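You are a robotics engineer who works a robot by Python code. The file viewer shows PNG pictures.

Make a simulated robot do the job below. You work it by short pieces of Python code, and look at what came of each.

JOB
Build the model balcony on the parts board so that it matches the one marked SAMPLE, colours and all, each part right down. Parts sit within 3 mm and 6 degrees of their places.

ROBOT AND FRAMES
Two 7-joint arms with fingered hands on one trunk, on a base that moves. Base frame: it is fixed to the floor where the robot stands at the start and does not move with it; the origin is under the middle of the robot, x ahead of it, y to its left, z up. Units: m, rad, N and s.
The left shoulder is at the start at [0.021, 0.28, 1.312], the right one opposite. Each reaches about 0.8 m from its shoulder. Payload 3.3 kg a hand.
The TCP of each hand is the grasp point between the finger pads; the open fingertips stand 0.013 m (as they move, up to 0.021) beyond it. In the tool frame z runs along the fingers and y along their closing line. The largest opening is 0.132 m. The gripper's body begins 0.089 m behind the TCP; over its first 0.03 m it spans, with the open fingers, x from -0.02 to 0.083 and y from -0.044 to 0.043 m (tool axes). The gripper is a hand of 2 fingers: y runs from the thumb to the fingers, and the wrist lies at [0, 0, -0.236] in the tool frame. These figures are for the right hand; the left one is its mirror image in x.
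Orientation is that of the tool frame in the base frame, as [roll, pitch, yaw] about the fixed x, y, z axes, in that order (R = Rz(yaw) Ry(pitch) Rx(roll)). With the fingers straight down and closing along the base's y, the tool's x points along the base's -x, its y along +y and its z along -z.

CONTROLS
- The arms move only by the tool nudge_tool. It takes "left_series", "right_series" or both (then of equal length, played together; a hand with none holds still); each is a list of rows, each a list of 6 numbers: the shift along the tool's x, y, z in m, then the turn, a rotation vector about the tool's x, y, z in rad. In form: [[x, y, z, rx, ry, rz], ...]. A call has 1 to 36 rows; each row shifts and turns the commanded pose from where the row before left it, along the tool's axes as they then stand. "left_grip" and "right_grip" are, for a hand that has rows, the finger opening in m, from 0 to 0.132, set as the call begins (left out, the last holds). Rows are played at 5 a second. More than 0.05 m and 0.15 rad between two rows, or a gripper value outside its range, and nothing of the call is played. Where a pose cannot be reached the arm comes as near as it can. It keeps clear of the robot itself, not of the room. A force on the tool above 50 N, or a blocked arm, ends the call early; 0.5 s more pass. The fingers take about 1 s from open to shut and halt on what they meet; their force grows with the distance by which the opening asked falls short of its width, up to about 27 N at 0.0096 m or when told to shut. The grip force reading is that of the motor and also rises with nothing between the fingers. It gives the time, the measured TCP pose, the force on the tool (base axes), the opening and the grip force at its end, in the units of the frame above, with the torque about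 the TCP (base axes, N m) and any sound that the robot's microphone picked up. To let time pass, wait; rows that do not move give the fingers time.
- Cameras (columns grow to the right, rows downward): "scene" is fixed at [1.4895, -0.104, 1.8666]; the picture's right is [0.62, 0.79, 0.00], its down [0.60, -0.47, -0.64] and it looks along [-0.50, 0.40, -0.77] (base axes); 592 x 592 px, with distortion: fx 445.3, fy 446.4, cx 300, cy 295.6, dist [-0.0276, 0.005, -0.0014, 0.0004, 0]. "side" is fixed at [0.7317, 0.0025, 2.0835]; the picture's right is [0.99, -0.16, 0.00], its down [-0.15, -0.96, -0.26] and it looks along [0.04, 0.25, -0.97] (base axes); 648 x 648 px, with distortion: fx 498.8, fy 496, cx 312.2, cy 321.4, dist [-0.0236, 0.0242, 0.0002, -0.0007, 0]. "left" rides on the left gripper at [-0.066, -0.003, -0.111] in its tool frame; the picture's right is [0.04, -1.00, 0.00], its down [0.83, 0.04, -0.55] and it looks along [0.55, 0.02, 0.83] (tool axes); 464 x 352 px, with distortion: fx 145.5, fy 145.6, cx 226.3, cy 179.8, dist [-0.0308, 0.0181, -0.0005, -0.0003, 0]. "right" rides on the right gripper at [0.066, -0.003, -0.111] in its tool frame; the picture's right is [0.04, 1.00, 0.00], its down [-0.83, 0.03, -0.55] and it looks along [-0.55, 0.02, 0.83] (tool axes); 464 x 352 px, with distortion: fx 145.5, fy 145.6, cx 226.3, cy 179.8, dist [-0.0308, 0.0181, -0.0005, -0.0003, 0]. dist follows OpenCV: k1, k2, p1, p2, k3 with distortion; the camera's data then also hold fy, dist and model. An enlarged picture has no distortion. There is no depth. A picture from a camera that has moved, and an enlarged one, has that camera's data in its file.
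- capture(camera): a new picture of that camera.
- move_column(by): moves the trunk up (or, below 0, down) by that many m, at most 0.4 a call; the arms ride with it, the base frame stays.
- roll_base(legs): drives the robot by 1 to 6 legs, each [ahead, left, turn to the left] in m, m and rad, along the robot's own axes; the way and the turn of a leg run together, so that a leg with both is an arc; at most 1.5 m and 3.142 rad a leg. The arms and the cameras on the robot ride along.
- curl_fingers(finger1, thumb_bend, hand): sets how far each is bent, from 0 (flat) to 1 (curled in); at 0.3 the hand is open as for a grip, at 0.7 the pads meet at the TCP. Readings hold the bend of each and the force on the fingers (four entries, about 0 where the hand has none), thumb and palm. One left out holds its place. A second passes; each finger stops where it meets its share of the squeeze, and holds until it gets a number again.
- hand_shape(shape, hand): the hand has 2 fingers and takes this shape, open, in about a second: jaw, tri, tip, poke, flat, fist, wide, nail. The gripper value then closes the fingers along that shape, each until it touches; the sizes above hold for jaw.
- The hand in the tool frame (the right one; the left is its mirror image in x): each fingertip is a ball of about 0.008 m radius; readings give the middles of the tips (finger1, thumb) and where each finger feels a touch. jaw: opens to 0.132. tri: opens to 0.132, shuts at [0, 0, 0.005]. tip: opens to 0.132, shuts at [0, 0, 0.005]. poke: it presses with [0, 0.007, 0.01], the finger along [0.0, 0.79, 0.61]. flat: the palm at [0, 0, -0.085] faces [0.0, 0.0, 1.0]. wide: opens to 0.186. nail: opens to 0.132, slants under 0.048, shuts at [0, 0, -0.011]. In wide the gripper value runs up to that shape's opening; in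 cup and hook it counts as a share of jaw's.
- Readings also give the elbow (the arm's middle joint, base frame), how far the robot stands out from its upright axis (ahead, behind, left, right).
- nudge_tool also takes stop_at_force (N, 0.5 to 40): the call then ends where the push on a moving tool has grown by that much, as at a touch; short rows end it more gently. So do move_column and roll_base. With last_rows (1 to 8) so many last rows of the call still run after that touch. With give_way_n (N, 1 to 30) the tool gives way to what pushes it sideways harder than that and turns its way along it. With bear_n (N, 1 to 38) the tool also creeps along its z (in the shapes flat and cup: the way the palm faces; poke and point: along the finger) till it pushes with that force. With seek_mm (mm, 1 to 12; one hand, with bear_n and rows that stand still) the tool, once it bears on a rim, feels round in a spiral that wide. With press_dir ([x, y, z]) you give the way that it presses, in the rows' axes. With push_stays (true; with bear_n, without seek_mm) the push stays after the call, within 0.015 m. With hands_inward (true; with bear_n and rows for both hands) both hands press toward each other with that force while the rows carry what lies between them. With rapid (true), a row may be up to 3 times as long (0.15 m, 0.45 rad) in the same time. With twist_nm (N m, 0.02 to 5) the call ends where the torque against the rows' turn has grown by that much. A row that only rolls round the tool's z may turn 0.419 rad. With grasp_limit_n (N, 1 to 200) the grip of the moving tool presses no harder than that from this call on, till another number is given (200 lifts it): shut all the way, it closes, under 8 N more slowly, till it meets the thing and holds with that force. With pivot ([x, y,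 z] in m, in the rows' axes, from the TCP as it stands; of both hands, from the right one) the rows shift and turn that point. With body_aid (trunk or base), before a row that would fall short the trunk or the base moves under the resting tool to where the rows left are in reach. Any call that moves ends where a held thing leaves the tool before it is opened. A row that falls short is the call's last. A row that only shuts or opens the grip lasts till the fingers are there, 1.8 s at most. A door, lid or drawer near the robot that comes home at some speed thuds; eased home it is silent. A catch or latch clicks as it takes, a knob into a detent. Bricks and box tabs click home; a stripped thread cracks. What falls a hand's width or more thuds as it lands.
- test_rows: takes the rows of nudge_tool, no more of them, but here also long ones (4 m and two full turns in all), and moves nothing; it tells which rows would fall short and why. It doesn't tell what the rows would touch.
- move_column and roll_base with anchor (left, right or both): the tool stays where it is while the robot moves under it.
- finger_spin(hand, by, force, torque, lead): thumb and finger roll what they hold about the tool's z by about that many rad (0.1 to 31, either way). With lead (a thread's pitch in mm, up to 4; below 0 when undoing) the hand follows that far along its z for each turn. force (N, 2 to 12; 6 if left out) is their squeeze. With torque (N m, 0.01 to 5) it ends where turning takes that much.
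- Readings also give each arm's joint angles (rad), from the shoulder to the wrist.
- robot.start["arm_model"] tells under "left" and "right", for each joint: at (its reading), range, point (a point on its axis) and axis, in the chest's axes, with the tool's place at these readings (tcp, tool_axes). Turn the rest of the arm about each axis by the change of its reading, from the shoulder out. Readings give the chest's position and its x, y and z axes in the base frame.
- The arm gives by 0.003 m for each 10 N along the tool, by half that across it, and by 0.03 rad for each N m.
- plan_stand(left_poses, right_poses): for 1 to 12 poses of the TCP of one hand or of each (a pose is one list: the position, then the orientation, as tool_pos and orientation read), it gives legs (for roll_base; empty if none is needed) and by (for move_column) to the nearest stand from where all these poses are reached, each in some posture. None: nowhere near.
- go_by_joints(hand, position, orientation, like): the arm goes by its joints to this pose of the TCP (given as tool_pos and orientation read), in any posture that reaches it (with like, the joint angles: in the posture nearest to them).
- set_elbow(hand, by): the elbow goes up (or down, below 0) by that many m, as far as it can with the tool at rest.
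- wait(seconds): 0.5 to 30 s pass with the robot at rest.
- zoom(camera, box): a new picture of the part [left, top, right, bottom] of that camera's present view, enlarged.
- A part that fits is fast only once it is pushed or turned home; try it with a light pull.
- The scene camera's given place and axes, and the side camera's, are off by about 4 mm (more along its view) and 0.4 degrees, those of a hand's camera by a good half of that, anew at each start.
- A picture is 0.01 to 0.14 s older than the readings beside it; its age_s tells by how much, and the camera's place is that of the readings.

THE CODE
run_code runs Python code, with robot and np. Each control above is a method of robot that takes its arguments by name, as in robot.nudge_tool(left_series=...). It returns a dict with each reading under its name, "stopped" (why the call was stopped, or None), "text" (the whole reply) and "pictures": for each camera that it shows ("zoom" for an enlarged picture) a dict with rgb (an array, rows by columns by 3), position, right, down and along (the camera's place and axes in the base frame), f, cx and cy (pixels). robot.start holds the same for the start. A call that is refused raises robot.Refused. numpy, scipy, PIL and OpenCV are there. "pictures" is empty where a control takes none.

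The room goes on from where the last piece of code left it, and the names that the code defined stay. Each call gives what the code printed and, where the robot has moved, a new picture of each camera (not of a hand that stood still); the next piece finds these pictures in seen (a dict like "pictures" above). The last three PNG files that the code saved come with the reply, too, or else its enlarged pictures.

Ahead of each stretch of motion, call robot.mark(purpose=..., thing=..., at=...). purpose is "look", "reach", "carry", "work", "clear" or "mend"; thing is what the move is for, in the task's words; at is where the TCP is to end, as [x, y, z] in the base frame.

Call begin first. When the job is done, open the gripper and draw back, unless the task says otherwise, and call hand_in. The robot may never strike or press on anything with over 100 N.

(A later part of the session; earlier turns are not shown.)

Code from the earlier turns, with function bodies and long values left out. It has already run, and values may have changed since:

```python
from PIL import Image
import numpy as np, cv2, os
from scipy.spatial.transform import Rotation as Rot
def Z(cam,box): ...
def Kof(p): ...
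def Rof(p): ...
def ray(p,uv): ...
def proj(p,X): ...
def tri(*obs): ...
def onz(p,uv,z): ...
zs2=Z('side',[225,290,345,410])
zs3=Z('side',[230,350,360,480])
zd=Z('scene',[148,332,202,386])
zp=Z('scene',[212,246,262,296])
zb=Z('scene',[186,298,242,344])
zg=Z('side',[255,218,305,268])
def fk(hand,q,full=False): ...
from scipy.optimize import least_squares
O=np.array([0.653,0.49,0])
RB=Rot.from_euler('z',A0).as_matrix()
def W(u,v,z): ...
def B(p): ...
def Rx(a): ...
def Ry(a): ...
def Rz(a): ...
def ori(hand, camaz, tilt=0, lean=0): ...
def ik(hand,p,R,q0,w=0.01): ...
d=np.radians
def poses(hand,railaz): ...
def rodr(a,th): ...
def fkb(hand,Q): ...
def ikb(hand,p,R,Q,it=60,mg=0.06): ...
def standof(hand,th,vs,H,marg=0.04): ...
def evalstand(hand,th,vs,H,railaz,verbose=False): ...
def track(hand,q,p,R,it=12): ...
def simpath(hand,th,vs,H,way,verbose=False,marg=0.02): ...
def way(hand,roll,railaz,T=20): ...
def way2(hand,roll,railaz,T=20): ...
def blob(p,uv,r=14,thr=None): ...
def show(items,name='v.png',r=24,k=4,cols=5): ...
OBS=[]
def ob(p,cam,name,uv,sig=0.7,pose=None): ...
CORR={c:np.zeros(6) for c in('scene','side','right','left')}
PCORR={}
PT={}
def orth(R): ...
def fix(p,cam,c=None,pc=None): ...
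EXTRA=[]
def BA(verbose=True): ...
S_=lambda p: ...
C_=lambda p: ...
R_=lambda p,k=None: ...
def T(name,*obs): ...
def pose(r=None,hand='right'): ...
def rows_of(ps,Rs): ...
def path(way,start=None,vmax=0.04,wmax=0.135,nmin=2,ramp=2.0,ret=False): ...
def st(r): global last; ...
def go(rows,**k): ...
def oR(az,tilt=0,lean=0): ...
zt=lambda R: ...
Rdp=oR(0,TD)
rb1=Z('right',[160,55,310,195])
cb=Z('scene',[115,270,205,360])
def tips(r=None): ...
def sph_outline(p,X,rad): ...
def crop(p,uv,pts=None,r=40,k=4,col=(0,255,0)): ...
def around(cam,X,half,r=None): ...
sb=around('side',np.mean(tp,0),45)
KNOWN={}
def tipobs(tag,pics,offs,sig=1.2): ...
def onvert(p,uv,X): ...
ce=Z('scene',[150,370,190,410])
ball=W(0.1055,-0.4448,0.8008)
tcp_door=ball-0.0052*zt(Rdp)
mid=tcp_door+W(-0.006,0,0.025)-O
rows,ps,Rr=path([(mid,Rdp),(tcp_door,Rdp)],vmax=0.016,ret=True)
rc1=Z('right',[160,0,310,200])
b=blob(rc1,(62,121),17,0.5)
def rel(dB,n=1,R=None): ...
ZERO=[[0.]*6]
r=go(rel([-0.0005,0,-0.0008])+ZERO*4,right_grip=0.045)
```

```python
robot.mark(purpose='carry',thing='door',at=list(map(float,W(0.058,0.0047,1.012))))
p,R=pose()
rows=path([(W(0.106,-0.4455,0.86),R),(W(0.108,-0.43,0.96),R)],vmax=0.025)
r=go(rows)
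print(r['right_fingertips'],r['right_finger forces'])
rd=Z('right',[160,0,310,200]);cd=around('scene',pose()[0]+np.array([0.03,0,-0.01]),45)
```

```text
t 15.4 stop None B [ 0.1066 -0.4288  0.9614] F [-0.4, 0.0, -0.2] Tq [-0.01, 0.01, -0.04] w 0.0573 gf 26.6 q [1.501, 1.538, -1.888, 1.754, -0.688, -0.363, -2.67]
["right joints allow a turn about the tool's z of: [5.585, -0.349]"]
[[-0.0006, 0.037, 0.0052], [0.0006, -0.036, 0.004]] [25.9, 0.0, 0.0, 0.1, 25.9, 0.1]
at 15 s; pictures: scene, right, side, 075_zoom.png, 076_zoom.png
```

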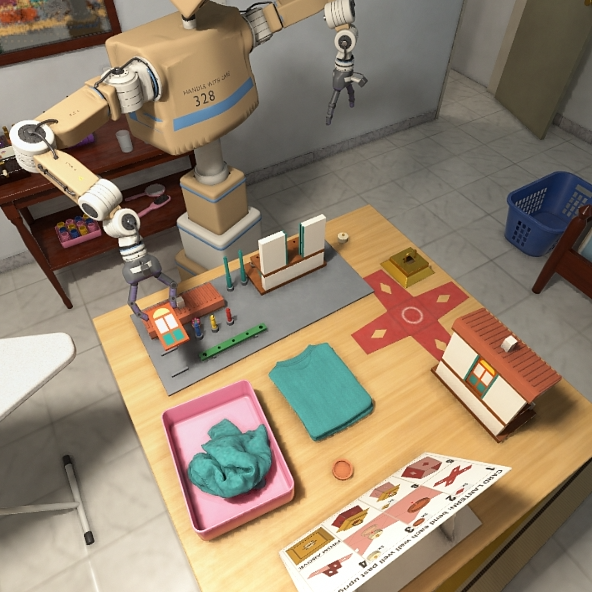

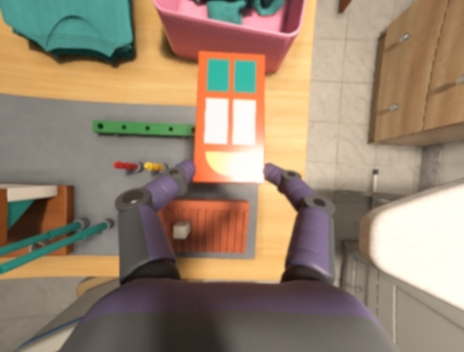

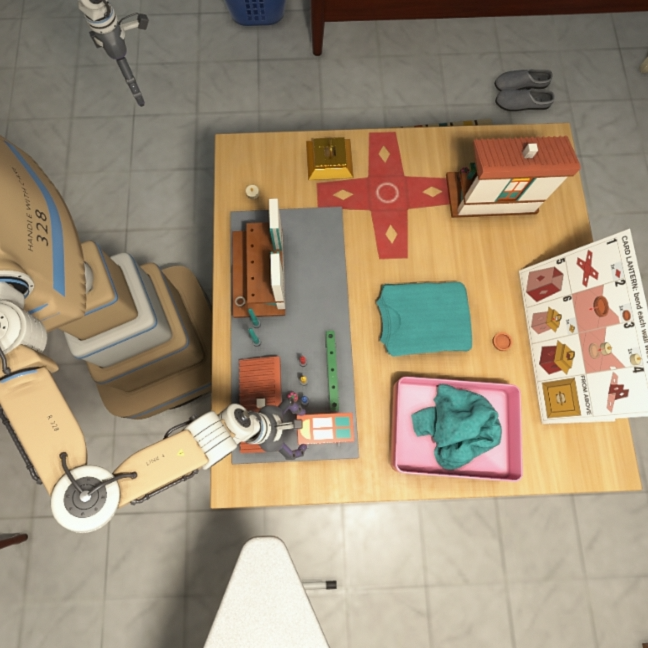

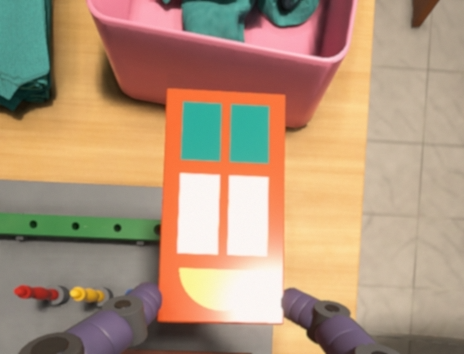

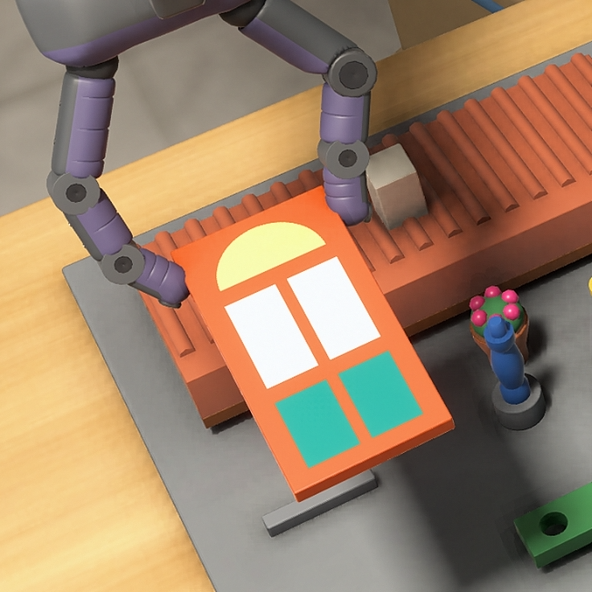

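```python
DL,DW,DT=0.1242,0.0633,0.007
# door frame: x from arch end to foot, y across, z out of the face that lay up; origin at middle of arch end, mid-thickness
DC=dict(d1=[0,DW/2,DT/2],d2=[0,-DW/2,DT/2],d3=[DL,-DW/2,DT/2],d4=[DL,DW/2,DT/2],e1=[0,DW/2,-DT/2],e2=[0,-DW/2,-DT/2],e3=[DL,-DW/2,-DT/2],e4=[DL,DW/2,-DT/2])
def fitpose(model,obs,p0,R0):
    def f(x):
        R=Rot.from_rotvec(x[3:]).as_matrix()@R0
        return np.concatenate([proj(p,p0+x[:3]+R@np.array(model[n]))[0]-np.array(uv) for p,n,uv in obs])
    s=least_squares(f,np.zeros(6),x_scale=[1e-3]*3+[1e-2]*3);print('res',s.fun.round(1))
    return p0+s.x[:3],Rot.from_rotvec(s.x[3:]).as_matrix()@R0
p,R=pose()
o=[(R_(rd),n,uv) for n,uv in dict(d1=(159,320),d2=(282,323),d3=(286,94),d4=(167,88)).items()]+[(C_(cd),n,uv) for n,uv in dict(d1=(322,186),d2=(172,253),d3=(295,492),d4=(454,421)).items()]
pd,Rd=fitpose(DC,o,p,RB)
print(B(pd),np.degrees(Rot.from_matrix(RB.T@Rd).as_rotvec()))
pd_t=R.T@(pd-p);Rd_t=R.T@Rd;print(pd_t,Rd_t)
Rd_goal=RB@np.array([[0,0,-1],[0,-1,0],[-1,0,0]],float);print(np.linalg.det(Rd_goal))
SL=np.array([0.0631,0.0047])
def door_tool(zfoot,du=0,dv=0):
    Rg=Rd_goal@Rd_t.T;return W(SL[0]+du,SL[1]+dv,zfoot+DL)-Rg@pd_t,Rg
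pg,Rg=door_tool(1.002+0.015);print(B(pg),np.degrees(np.arccos(-Rg[2,2])))
way=[(W(0.105,-0.27,1.09),oR(290,38)),(W(0.075,-0.09,1.16),oR(215,48)),(pg,Rg)]
rows,ps,Rr=path(way,ret=True);print(len(rows))
for a,b in zip(ps,Rr): print(B(a),B(a+b@(pd_t+Rd_t@DC['d3'])),B(a+b@(pd_t+Rd_t@DC['d4'])))
print(robot.test_rows(right_series=rows)['text'])
```

```text
res [-1.4 -0.9  0.2 -0.5 -1.5 -0.4  0.4  0.8  1.   1.1 -1.2 -0.4 -0.1  1.  -1.5 -1.8]
[ 0.098  -0.4292  0.9575] [-0.6881  5.497   0.3839]
[-0.0093  0.0004 -0.0012] [[ 0.7924 -0.0115  0.6098]
 [-0.0061 -0.9999 -0.011 ]
 [ 0.6099  0.005  -0.7924]]
1.0
[0.0584 0.0044 1.133 ] 52.4163379922534
26
[ 0.1066 -0.4288  0.9614] [ 0.2222 -0.4601  0.9494] [ 0.2218 -0.3968  0.9487]
[ 0.107  -0.423   0.9673] [ 0.2214 -0.4583  0.9548] [ 0.2233 -0.395   0.9558]
[ 0.1079 -0.409   0.9813] [ 0.2188 -0.4536  0.9673] [ 0.2263 -0.3909  0.9722]
[ 0.1087 -0.3925  0.9973] [ 0.2144 -0.4474  0.9806] [ 0.2285 -0.3864  0.9903]
[ 0.1092 -0.3758  1.0127] [ 0.2088 -0.4403  0.9926] [ 0.2291 -0.382   1.0068]
[ 0.1094 -0.3591  1.0275] [ 0.202  -0.4321  1.0031] [ 0.2281 -0.3775  1.0218]
[ 0.1094 -0.3422  1.0414] [ 0.194  -0.4226  1.0121] [ 0.2254 -0.3727  1.035 ]
[ 0.1089 -0.3253  1.0545] [ 0.185  -0.4119  1.0198] [ 0.2213 -0.3674  1.0465]
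[ 0.1082 -0.3083  1.0666] [ 0.1752 -0.3996  1.026 ] [ 0.2155 -0.3613  1.0562]
[ 0.107  -0.2912  1.0778] [ 0.1645 -0.3859  1.0308] [ 0.2083 -0.3544  1.064 ]
[ 0.1054 -0.274   1.0878] [ 0.1533 -0.3705  1.0342] [ 0.1997 -0.3464  1.0699]
[ 0.1034 -0.2568  1.0972] [ 0.1427 -0.3527  1.0359] [ 0.1905 -0.3363  1.074 ]
[ 0.1011 -0.2395  1.1067] [ 0.1324 -0.333   1.0376] [ 0.1808 -0.3246  1.0775]
[ 0.0985 -0.2222  1.1163] [ 0.1222 -0.3118  1.0395] [ 0.1704 -0.3116  1.0804]
[ 0.0956 -0.2048  1.1255] [ 0.1123 -0.2892  1.0413] [ 0.1596 -0.2971  1.0827]
[ 0.0926 -0.1873  1.1342] [ 0.1028 -0.2652  1.0431] [ 0.1484 -0.2812  1.084 ]
[ 0.0894 -0.1696  1.142 ] [ 0.094  -0.24    1.0445] [ 0.1371 -0.2636  1.0843]
[ 0.0862 -0.1518  1.1488] [ 0.086  -0.2135  1.0454] [ 0.1259 -0.2445  1.0835]
[ 0.0828 -0.1337  1.1542] [ 0.0788 -0.1859  1.0458] [ 0.1149 -0.2238  1.0814]
[ 0.0795 -0.1155  1.158 ] [ 0.0726 -0.1574  1.0453] [ 0.1044 -0.2015  1.0778]
[ 0.0762 -0.097   1.1598] [ 0.0676 -0.1281  1.0439] [ 0.0945 -0.1777  1.0726]
[ 0.073  -0.0782  1.1594] [ 0.0639 -0.0974  1.041 ] [ 0.0859 -0.1517  1.0652]
[ 0.0696 -0.059   1.1564] [ 0.0614 -0.0658  1.0365] [ 0.0783 -0.1237  1.0555]
[ 0.0662 -0.0395  1.151 ] [ 0.0598 -0.0338  1.0309] [ 0.0715 -0.0945  1.0443]
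[ 0.0627 -0.0197  1.1437] [ 0.0592 -0.0018  1.0248] [ 0.0655 -0.0643  1.0321]
[ 0.0596 -0.0027  1.1363] [0.0593 0.0253 1.0193] [ 0.0612 -0.0379  1.0214]
[0.0584 0.0044 1.133 ] [0.0596 0.0364 1.017 ] [ 0.0596 -0.027   1.017 ]
every row is in reach
right fingertips at the last pose, as now bent (base frame): [[0.719, 0.523, 1.127], [0.71, 0.451, 1.128]]
at 15 s; pictures: scene, side
```

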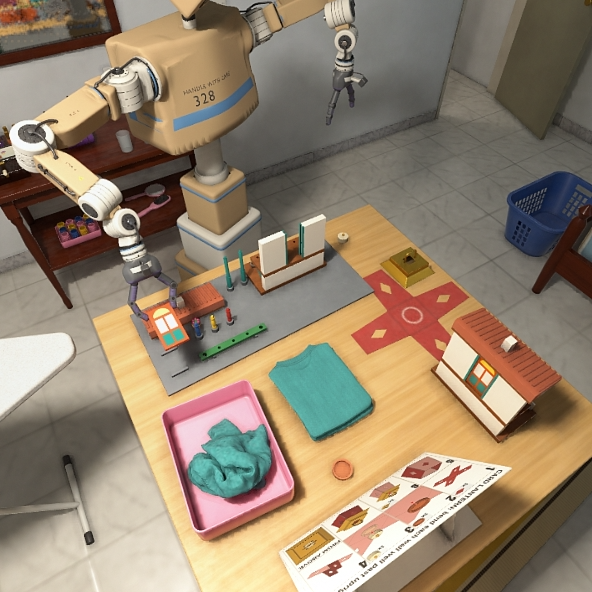

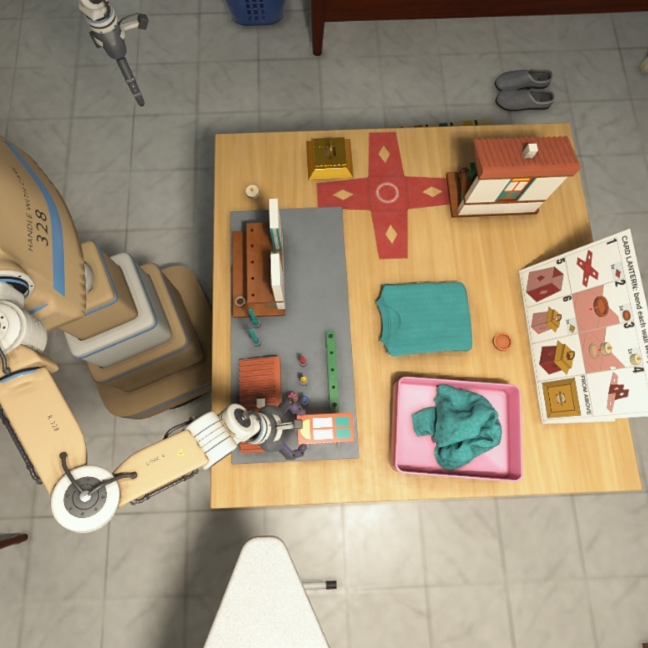

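```python
r=go(rows)
print(r['right_fingertips'],r['right_finger forces'])
p,R=pose()
re=Z('right',[130,0,330,200]);ce=around('scene',W(0.063,0.005,1.06),50);se=around('side',W(0.063,0.005,1.05),50)
```

```text
t 21.7 stop None B [0.0551 0.0027 1.1307] F [0.5, 0.0, 0.0] Tq [0.02, 0.01, 0.02] w 0.0573 gf 27.1 q [2.169, -0.106, -2.22, 1.881, -1.351, -0.321, 2.323]
["right joints allow a turn about the tool's z of: [0.698, -2.094]"]
[[-0.0006, 0.037, 0.0052], [0.0006, -0.036, 0.004]] [26.0, 0.0, 0.0, 0.0, 26.0, 0.0]
at 22 s; pictures: scene, right, side, 081_zoom.png, 082_zoom.png, 083_zoom.png
```

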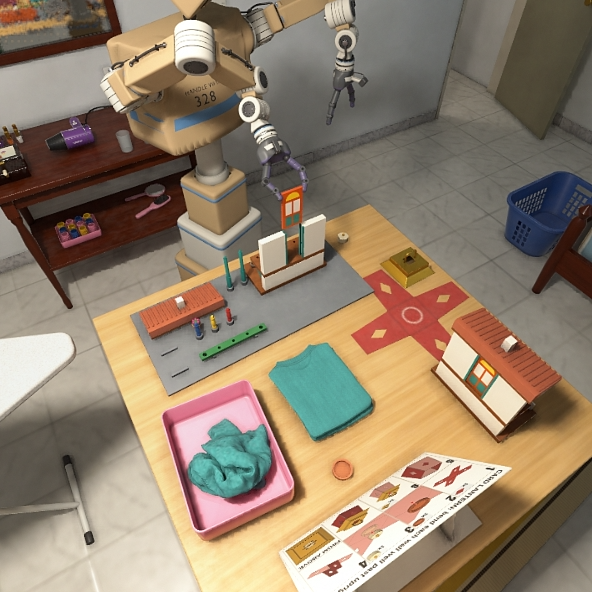

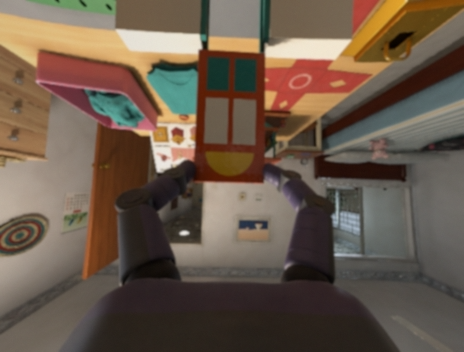

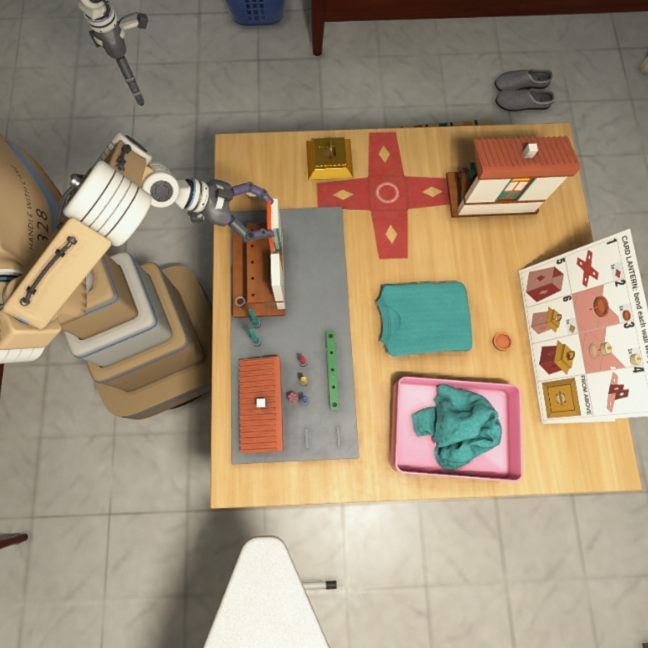

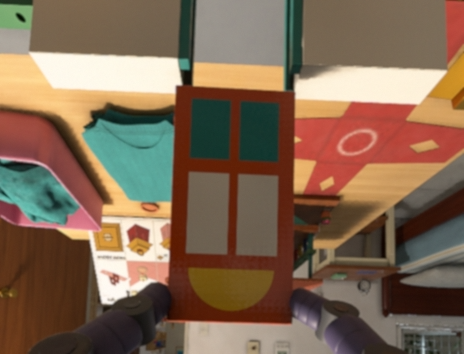

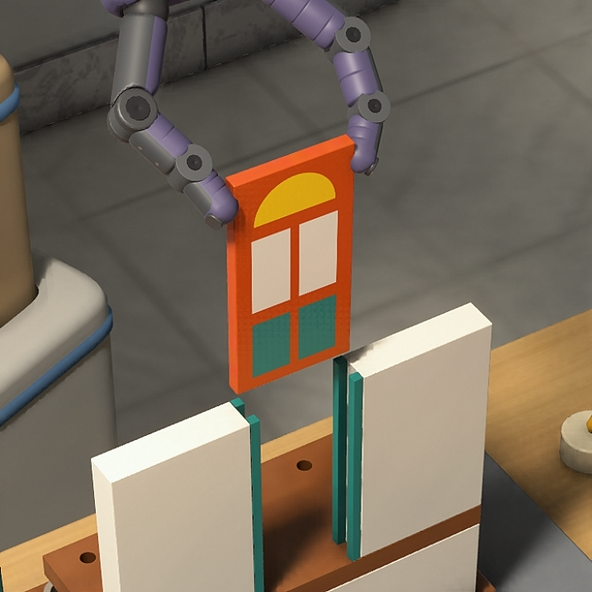

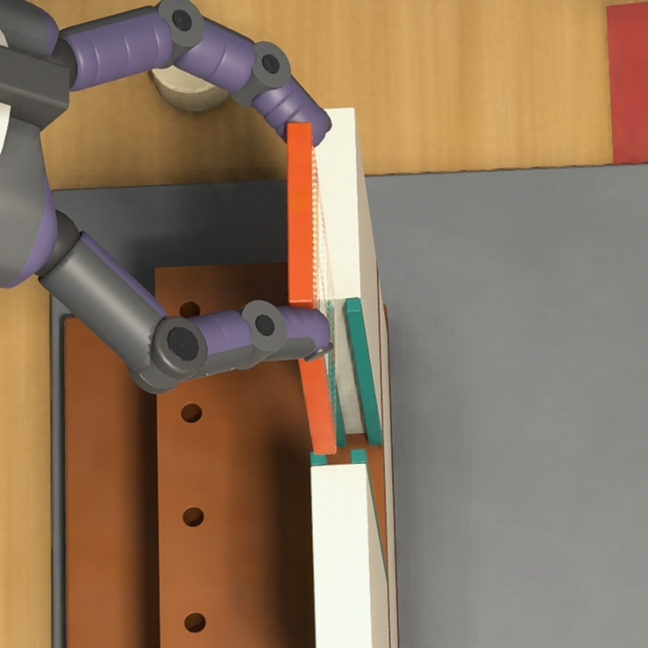

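```python
for n,uv in dict(w2=(30,52),w1=(50,86),w4=(448,69),w3=(428,102)).items(): ob(re,'right',n,uv,1.2,'e')
oc=dict(e1=(236,186),e2=(354,146),e3=(349,350),e4=(238,394),d1=(226,177),d2=(346,135),d4=(230,385))
os_=dict(d2=(287,123),e2=(311,123),e1=(313,300),d1=(288,300),d4=(314,453),e4=(336,453))
orr=dict(d4=(176,86),d3=(295,91),d1=(168,320),d2=(292,323))
show([(ce,v,k) for k,v in oc.items()]+[(se,v,k) for k,v in os_.items()]+[(re,v,k) for k,v in orr.items()]+[(o[0],o[3],o[2]) for o in OBS[-4:]],r=12,k=6,cols=7)
BA(False);print(CORR,PCORR['e'])
o=[(C_(ce),k,v) for k,v in oc.items()]+[(S_(se),k,v) for k,v in os_.items()]
pd,Rd=fitpose(DC,o,p,Rd_goal)
print(B(pd),np.degrees(Rot.from_matrix(RB.T@Rd@Rd_goal.T@RB).as_rotvec()),'foot',B(pd+Rd@[DL,0,0]))
print(proj(R_(re,'e'),[pd+Rd@DC[k] for k in orr]),orr)
for n,uv in dict(g2b=(222,157),g3b=(275,156),g6b=(232,436),g7b=(283,434),g2=(223,134),g6=(232,464)).items(): print(n,B(onz(S_(zg),uv,PT['w1'][2])))
print([B(PT['w%d'%i]) for i in (1,2,3,4)])
```

```text
{'scene': array([-0.0031,  0.0014, -0.0057, -0.0003, -0.0075,  0.0034]), 'side': array([ 0.0011, -0.0005,  0.0005,  0.0034,  0.0033,  0.0003]), 'right': array([-0.0019, -0.0002, -0.0005,  0.0021, -0.0009,  0.0015]), 'left': array([-0.,  0., -0.,  0., -0., -0.])} [-0.     -0.0002  0.     -0.0004  0.0004 -0.0001]
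res [-1.   0.3  1.8 -3.2  0.3  0.3 -0.5  0.   1.3  0.7  1.8 -0.5  0.3  0.5  1.1 -0.3 -1.3 -0.7 -1.6  1.2  1.5  1.6  1.   0.9 -1.4  0.5]
[0.0617 0.0038 1.14  ] [-0.2658  0.9753 -0.862 ] foot [0.0596 0.0032 1.0158]
[[176.5448  83.8514]
 [296.2623  90.3479]
 [167.5306 320.5628]
 [293.2818 324.0289]] {'d4': (176, 86), 'd3': (295, 91), 'd1': (168, 320), 'd2': (292, 323)}
g2b [0.058  0.0326 1.0036]
g3b [0.0677 0.0324 1.0036]
g6b [ 0.0584 -0.0221  1.0036]
g7b [ 0.0676 -0.0222  1.0036]
g2 [0.0583 0.0372 1.0036]
g6 [ 0.0583 -0.0276  1.0036]
[array([ 0.0723, -0.1048,  1.0036]), array([ 0.0537, -0.1043,  1.0036]), array([0.0718, 0.1148, 1.0035]), array([0.0533, 0.1146, 1.0036])]
at 22 s; pictures: v.png
```

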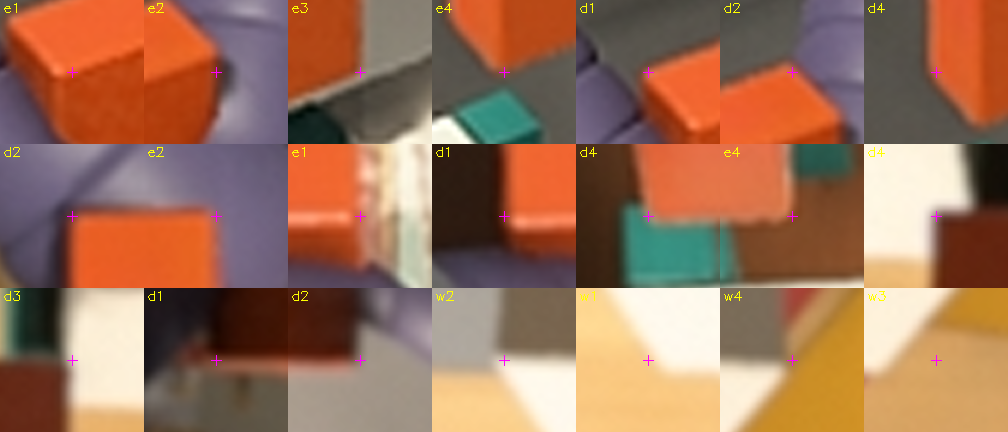

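```python
del OBS[-4:]
for n,uv in dict(w2=(28.7,52.3),w1=(53,88),w4=(447.3,69.7),w3=(419.5,104)).items(): ob(re,'right',n,uv,1.0,'e')
oc=dict(e1=(233.7,186.3),e2=(354,143.5),e3=(349,350),e4=(237.5,393.7),d1=(225.3,177),d2=(346,133),d4=(228.5,383))
os_=dict(d2=(286.5,122),e2=(311,121.7),e1=(311.5,300),d1=(288.3,300.5),d4=(314,453.5),e4=(336,453.5))
orr=dict(d4=(175.7,85.3),d3=(294.5,91.3),d1=(167.5,321),d2=(292,324))
BA(False);print(CORR,PCORR['e'])
o=[(C_(ce),k,v) for k,v in oc.items()]+[(S_(se),k,v) for k,v in os_.items()]
pd,Rd=fitpose(DC,o,p,Rd_goal)
print(B(pd),np.degrees(Rot.from_matrix(RB.T@Rd@Rd_goal.T@RB).as_rotvec()),'foot',B(pd+Rd@[DL,0,0]))
print(proj(R_(re,'e'),[pd+Rd@DC[k] for k in orr]),orr)
G={n:B(onz(S_(zg),uv,PT['w1'][2])) for n,uv in dict(g2b=(222,157),g3b=(275,156),g6b=(232,436),g7b=(283,434),g2=(223,134),g6=(232,464)).items()};print(G)
print([B(PT['w%d'%i]) for i in (1,2,3,4)]);print([B(PT['h%d'%i]) for i in (1,2,3,4,5)])
```

```text
{'scene': array([-0.0035,  0.0014, -0.0055, -0.0002, -0.0077,  0.0027]), 'side': array([ 0.0019, -0.0007,  0.0007,  0.0037,  0.0038, -0.0006]), 'right': array([-0.0019, -0.0001, -0.0008,  0.0023, -0.0011,  0.0008]), 'left': array([ 0., -0.,  0.,  0.,  0.,  0.])} [ 0.     -0.0002 -0.0001 -0.0006  0.0002 -0.0002]
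res [ 0.6 -1.3  1.3 -1.9 -0.1 -0.5 -0.6 -0.5  1.2 -0.6  1.3  0.3  1.2  1.6  1.4  0.5 -1.5  0.4 -0.6  1.2  0.6  1.2  0.9  0.5 -1.4  0.1]
[0.0621 0.0033 1.1409] [-0.2701  0.9495 -0.9892] foot [0.0601 0.0027 1.0167]
[[175.3683  86.5305]
 [294.4264  93.1459]
 [166.5239 322.1449]
 [291.607  325.4774]] {'d4': (175.7, 85.3), 'd3': (294.5, 91.3), 'd1': (167.5, 321), 'd2': (292, 324)}
{'g2b': array([0.0584, 0.0324, 1.0038]), 'g3b': array([0.0681, 0.0322, 1.0038]), 'g6b': array([ 0.0588, -0.0223,  1.0038]), 'g7b': array([ 0.068 , -0.0224,  1.0038]), 'g2': array([0.0587, 0.037 , 1.0038]), 'g6': array([ 0.0587, -0.0277,  1.0038])}
[array([ 0.0729, -0.1046,  1.0038]), array([ 0.0537, -0.1046,  1.0038]), array([0.0727, 0.1141, 1.0038]), array([0.0535, 0.1145, 1.0037])]
[array([-0.0038, -0.0849,  0.8776]), array([-0.0038, -0.0399,  0.8775]), array([-0.0039,  0.005 ,  0.8775]), array([-0.004 ,  0.0498,  0.8774]), array([-0.004 ,  0.0948,  0.8773])]
at 22 s; pictures: none, as the robot has not moved
```

```python
SL=np.array([0.0634,0.0047]);WT=1.0038
p,R=pose();pd_t=R.T@(pd-p);Rd_t=R.T@Rd
pg,Rg=door_tool(WT+0.003)
r=go(path([(pg,Rg)],nmin=3))
p,R=pose();print(B(pg),Rot.from_matrix(RB.T@R@Rg.T@RB).as_rotvec(),'foot',B(p+R@(pd_t+Rd_t@[DL,0,0])))
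rf=Z('right',[180,20,290,100]);cf=around('scene',W(0.063,0.005,1.01),25);sf=around('side',W(0.063,0.0,1.01),25)
```

```text
t 22.5 stop None B [0.0578 0.0061 1.1206] F [1.0, 0.3, -0.9] Tq [-0.02, -0.02, 0.01] w 0.0573 gf 27.1 q [2.15, -0.136, -2.257, 1.881, -1.33, -0.358, 2.353]
["right joints allow a turn about the tool's z of: [0.698, -1.745]"]
[0.0566 0.004  1.1207] [-0.0012 -0.0005 -0.0035] foot [0.0647 0.0066 1.0067]
at 23 s; pictures: scene, right, side, 086_zoom.png, 087_zoom.png, 088_zoom.png
```

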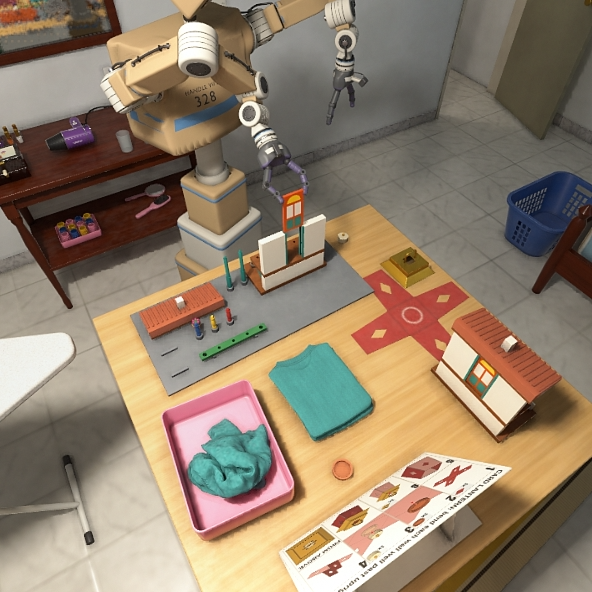

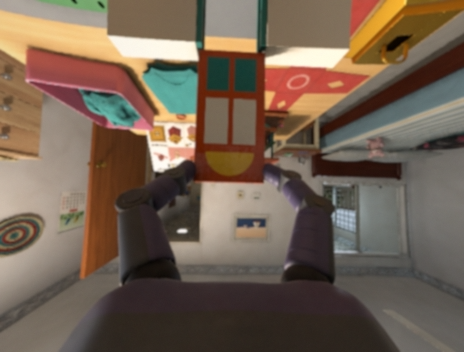

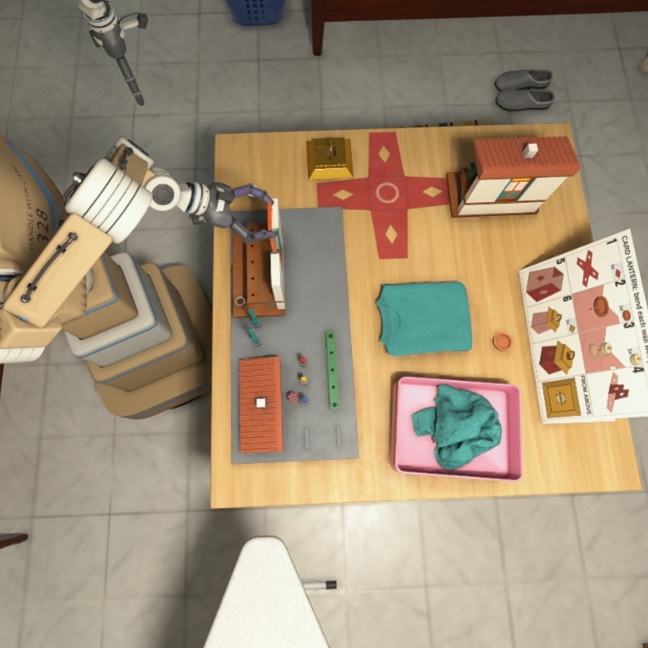

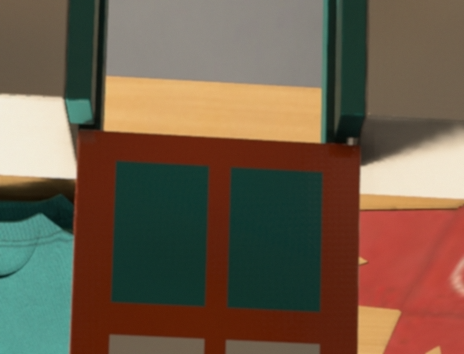

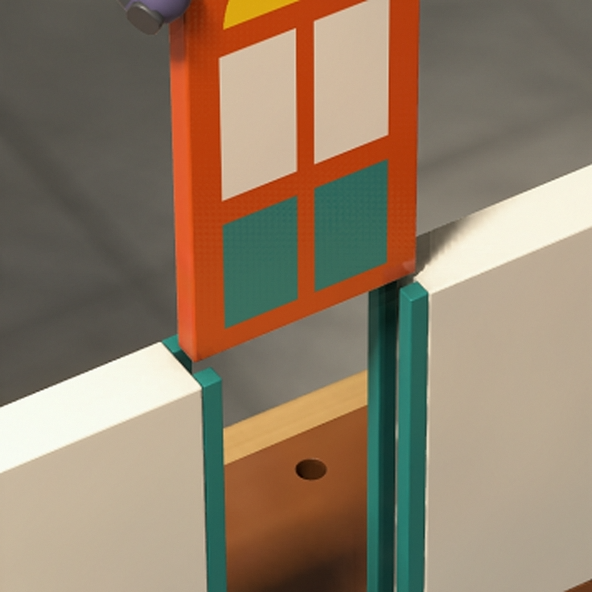

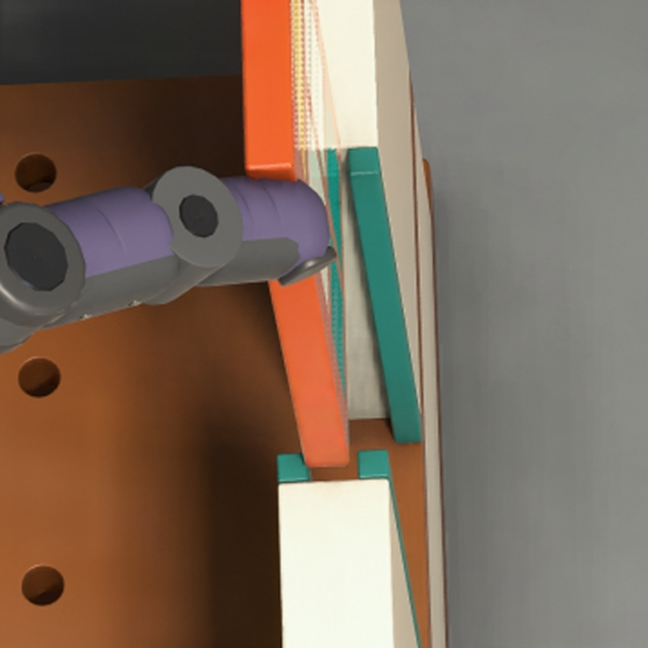

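```python
DT=0.0075
for k in DC: DC[k][2]=np.sign(DC[k][2])*DT/2
oc=dict(e4=(197,362),e3=(415,277),d4=(178,342));os_=dict(d4=(305,466),e4=(349,466),d1=(247,168),e1=(291,167))
show([(cf,v,k) for k,v in oc.items()]+[(sf,v,k) for k,v in os_.items()]+[(cf,(203,388),'gb-'),(cf,(161,342),'gf-'),(cf,(428,293),'gb+'),(sf,(389,479),'gb-'),(sf,(279,483),'gf-'),(sf,(378,148),'gb+')],r=16,k=5,cols=7)
pd,Rd=fitpose(DC,[(C_(cf),k,v) for k,v in oc.items()]+[(S_(sf),k,v) for k,v in os_.items()],p,Rd_goal)
print(B(pd),np.degrees(Rot.from_matrix(RB.T@Rd@Rd_goal.T@RB).as_rotvec()),'foot',B(pd+Rd@[DL,0,0]))
T('gb-',(C_(cf),(203,388)),(S_(sf),(389,479)));T('gf-',(C_(cf),(161,342)),(S_(sf),(279,483)));T('gb+',(C_(cf),(428,293)),(S_(sf),(378,148)))
```

```text
res [-2.8  0.   2.4 -2.1  1.   2.   1.   1.  -1.3  0.  -1.2 -0.3  1.3 -0.3]
[0.0635 0.0061 1.13  ] [-0.1783  0.1212 -1.2849] foot [0.0632 0.0058 1.0058]
gb- [ 0.0735 -0.0279  1.0039] [0.0001, 0.0001]
gf- [ 0.0536 -0.0278  1.0036] [0.0001, 0.0001]
gb+ [0.0734 0.0367 1.0043] [0.0, 0.0]
at 23 s; pictures: v.png
```

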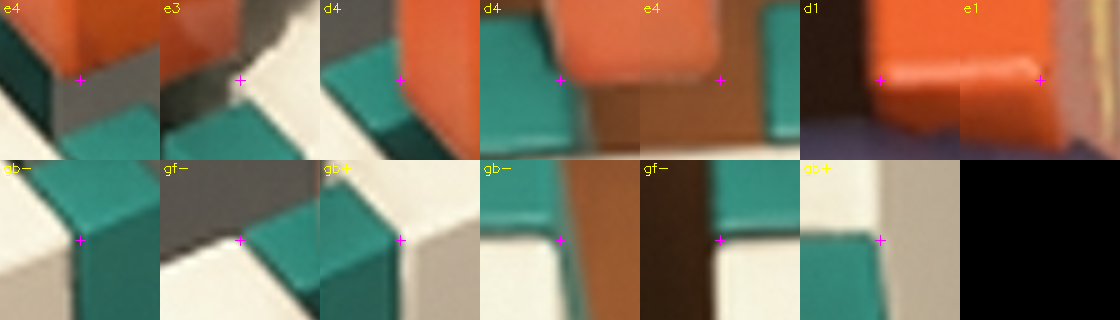

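```python
Rc=Rg.copy()
def rowB(dB,rotB=(0,0,0),R=None):
    R=Rc if R is None else R
    return list(map(float,np.r_[R.T@RB@np.array(dB,float),R.T@RB@np.array(rotB,float)]))
rows=[rowB([0.0004,-0.0011,0],[0,0,d(0.4)]),rowB([0,0,-0.001]),rowB([0,0,-0.002]),rowB([0,0,-0.003])]+[rowB([0,0,-0.0049])]*20
robot.mark(purpose='work',thing='door',at=list(map(float,W(0.057,0.003,1.017))))
r=go(rows,stop_at_force=5)
cg=around('scene',W(0.063,0.005,0.96),45)
```

```text
t 27.8 stop None B [0.0583 0.0046 1.0168] F [0.0, -0.1, -0.2] Tq [-0.01, 0.0, 0.0] w 0.0573 gf 26.9 q [1.834, -0.194, -2.374, 1.726, -1.332, -0.578, 2.398]
["right joints allow a turn about the tool's z of: [0.698, -1.047]"]
at 28 s; pictures: scene, right, side, 091_zoom.png
```

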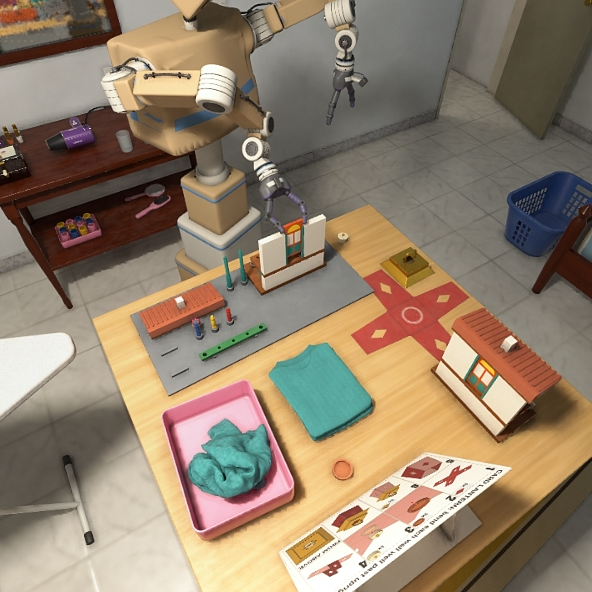

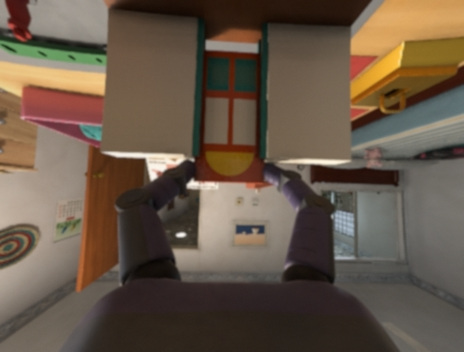

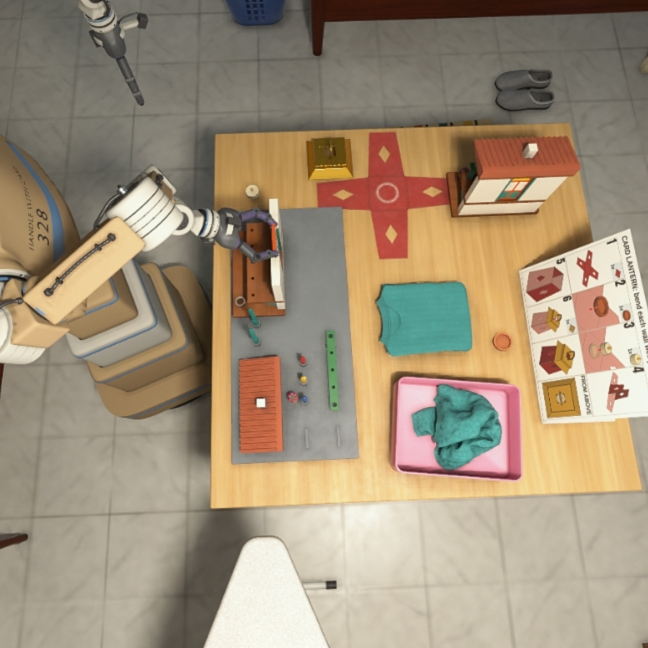

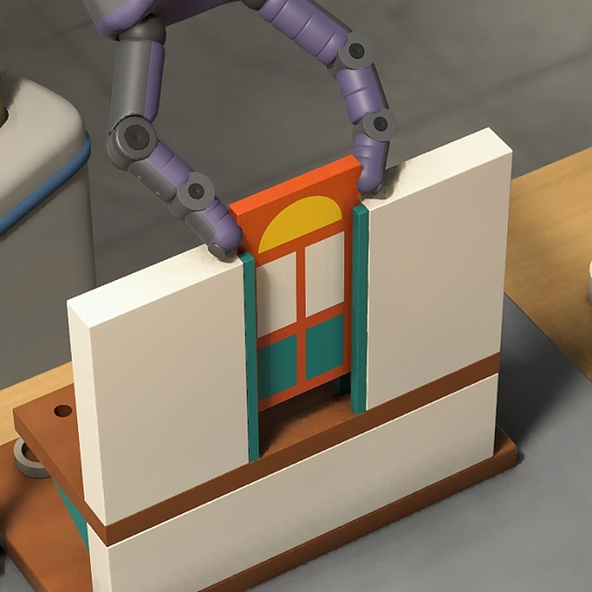

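```python
robot.mark(purpose='clear',thing='door',at=list(map(float,W(0.03,0.0,1.075))))
p,R=pose()
rows=ZERO*3+path([(W(0.05,0.004,1.045),R),(W(0.03,0.0,1.075),oR(180,46))],vmax=0.025)
r=go(rows,right_grip=0.072)
cg=around('scene',W(0.063,0.005,0.96),45)
rs=around('right',np.array([1.3,0.63,0.91]),30)
Image.fromarray(cv2.resize(np.ascontiguousarray(rs['rgb'][::-1,::-1]),None,fx=2,fy=2,interpolation=cv2.INTER_CUBIC)).save('s.png')
Image.fromarray(cg['rgb']).save('c.png')
```

```text
t 30.5 stop None B [0.0314 0.0006 1.0743] F [-0.1, -0.3, 0.3] Tq [-0.02, 0.0, 0.02] w 0.0719 gf 0.1 q [2.079, -0.117, -2.25, 1.918, -1.29, -0.344, 2.37]
["right joints allow a turn about the tool's z of: [0.698, -2.094]"]
at 31 s; pictures: scene, right, side, s.png, c.png
```

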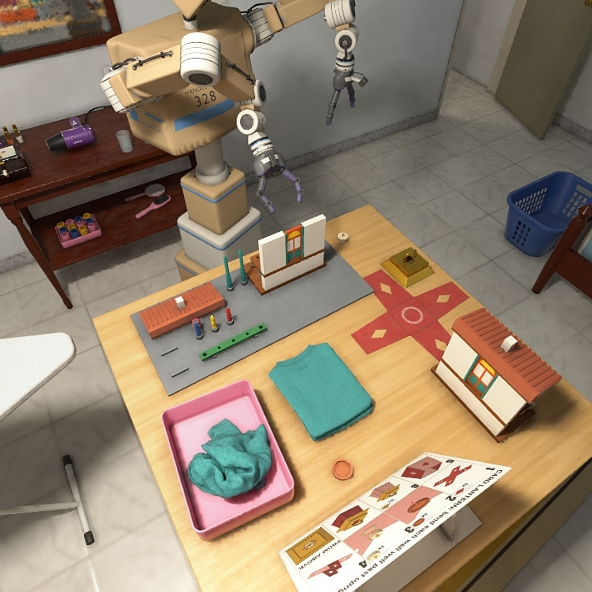

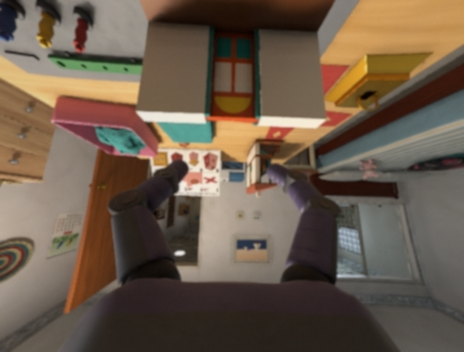

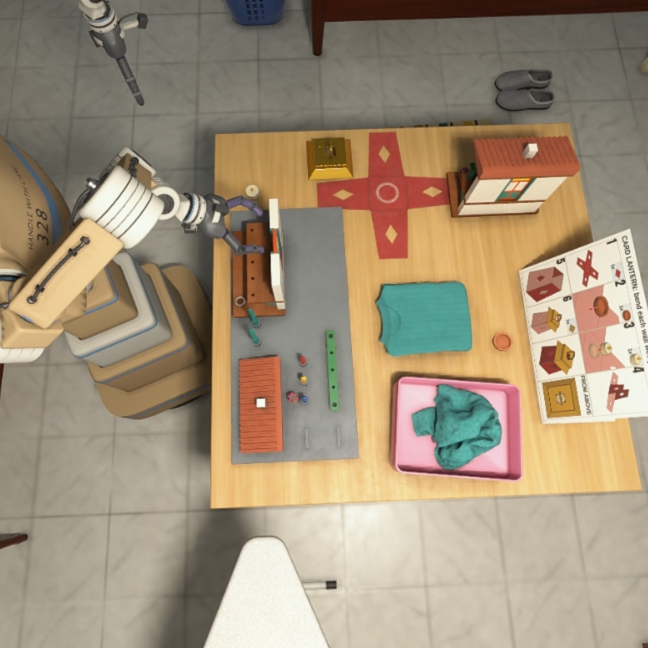

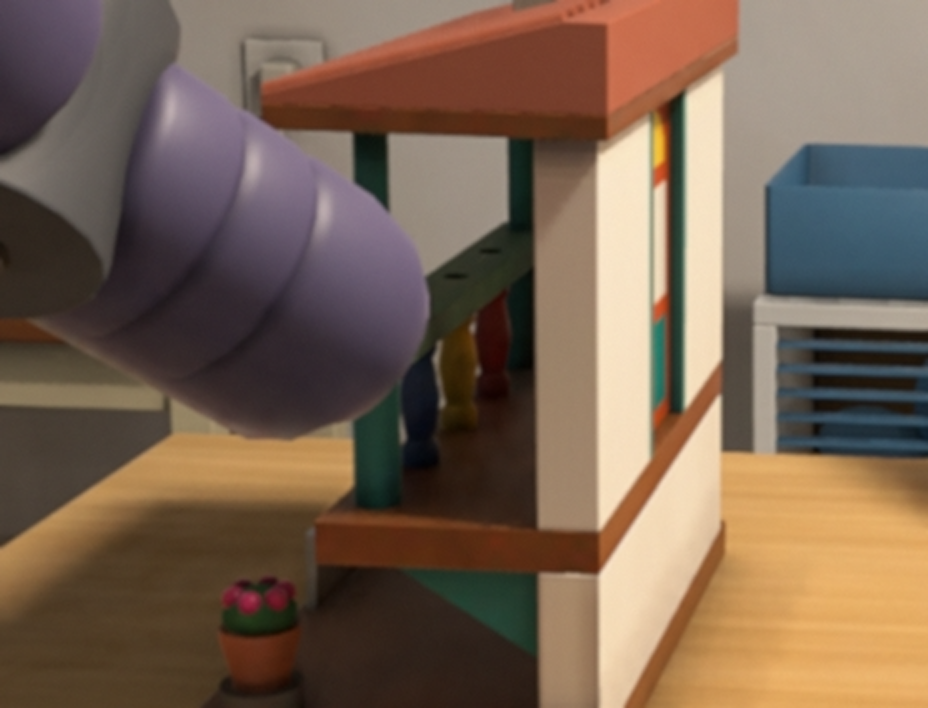

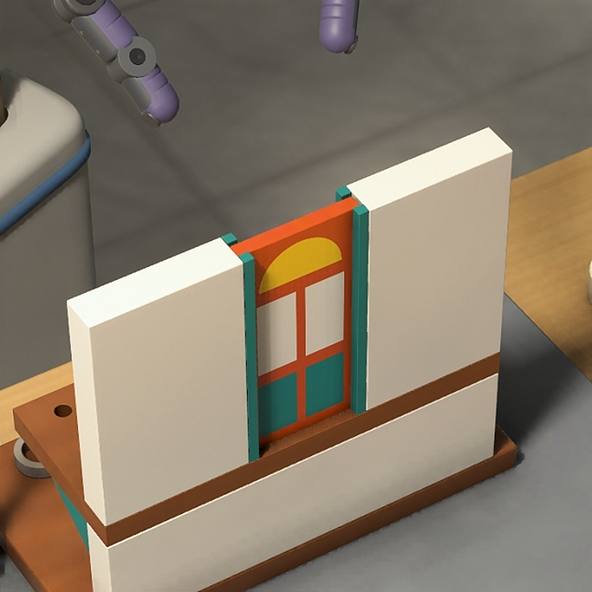

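```python
def circ(p,C,rad,n=40,ax=None):
    th=np.linspace(0,2*np.pi,n,endpoint=False);a=np.array([1.,0,0]);b=np.array([0,1.,0])
    if ax is not None: a=np.cross(ax,[0,1.,0]);a/=np.linalg.norm(a);b=np.cross(ax,a)
    return proj(p,np.array(C)+rad*(np.outer(np.cos(th),a)+np.outer(np.sin(th),b)))
def ruler(p,X,z0,z1,box,k,name):
    img=cv2.resize(np.ascontiguousarray(p['rgb'][box[1]:box[3],box[0]:box[2]]),None,fx=k,fy=k,interpolation=cv2.INTER_CUBIC)
    for z in np.arange(z0,z1,0.005):
        q=(proj(p,[X[0],X[1],z])[0]-box[:2]+0.5)*k-0.5
        cv2.circle(img,(int(q[0]),int(q[1])),2,(255,0,255),-1);cv2.putText(img,'%.3f'%z,(int(q[0])+45*k,int(q[1])+4),0,0.4,(255,255,255),1)
    return img
yb=T('yel collar top',(S_(zs2),(422.7,476)),(C_(zb),(279,256)))
yh=T('yel holder top',(S_(zs2),(425,491)),(C_(zb),(305,361)))
i1=ruler(C_(zb),yh,0.79,0.865,[230,215,400,430],4,'')
pa=T('pilB collar',(S_(zs2),(140,219)),(C_(zp),(155,146)))
ph=T('pilB holder',(S_(zs2),(171,279)),(C_(zp),(214,479)))
i2=ruler(C_(zp),ph,0.79,0.945,[100,110,330,540],2,'')
Image.fromarray(np.hstack([i1,i2])).save('v.png')
show([(zs2,(422.7,476)),(zs2,(425,491)),(zs2,(140,219)),(zs2,(171,279))],name='w.png',r=32,k=4,cols=4)
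```

```text
yel collar top [ 0.1151 -0.2998  0.8498] [0.0002, 0.0002]
yel holder top [ 0.1152 -0.2998  0.801 ] [0.0005, 0.0005]
pilB collar [-0.0043 -0.1906  0.9283] [0.0004, 0.0004]
pilB holder [-0.0049 -0.19    0.8004] [0.0004, 0.0004]
at 31 s; pictures: v.png, w.png
```

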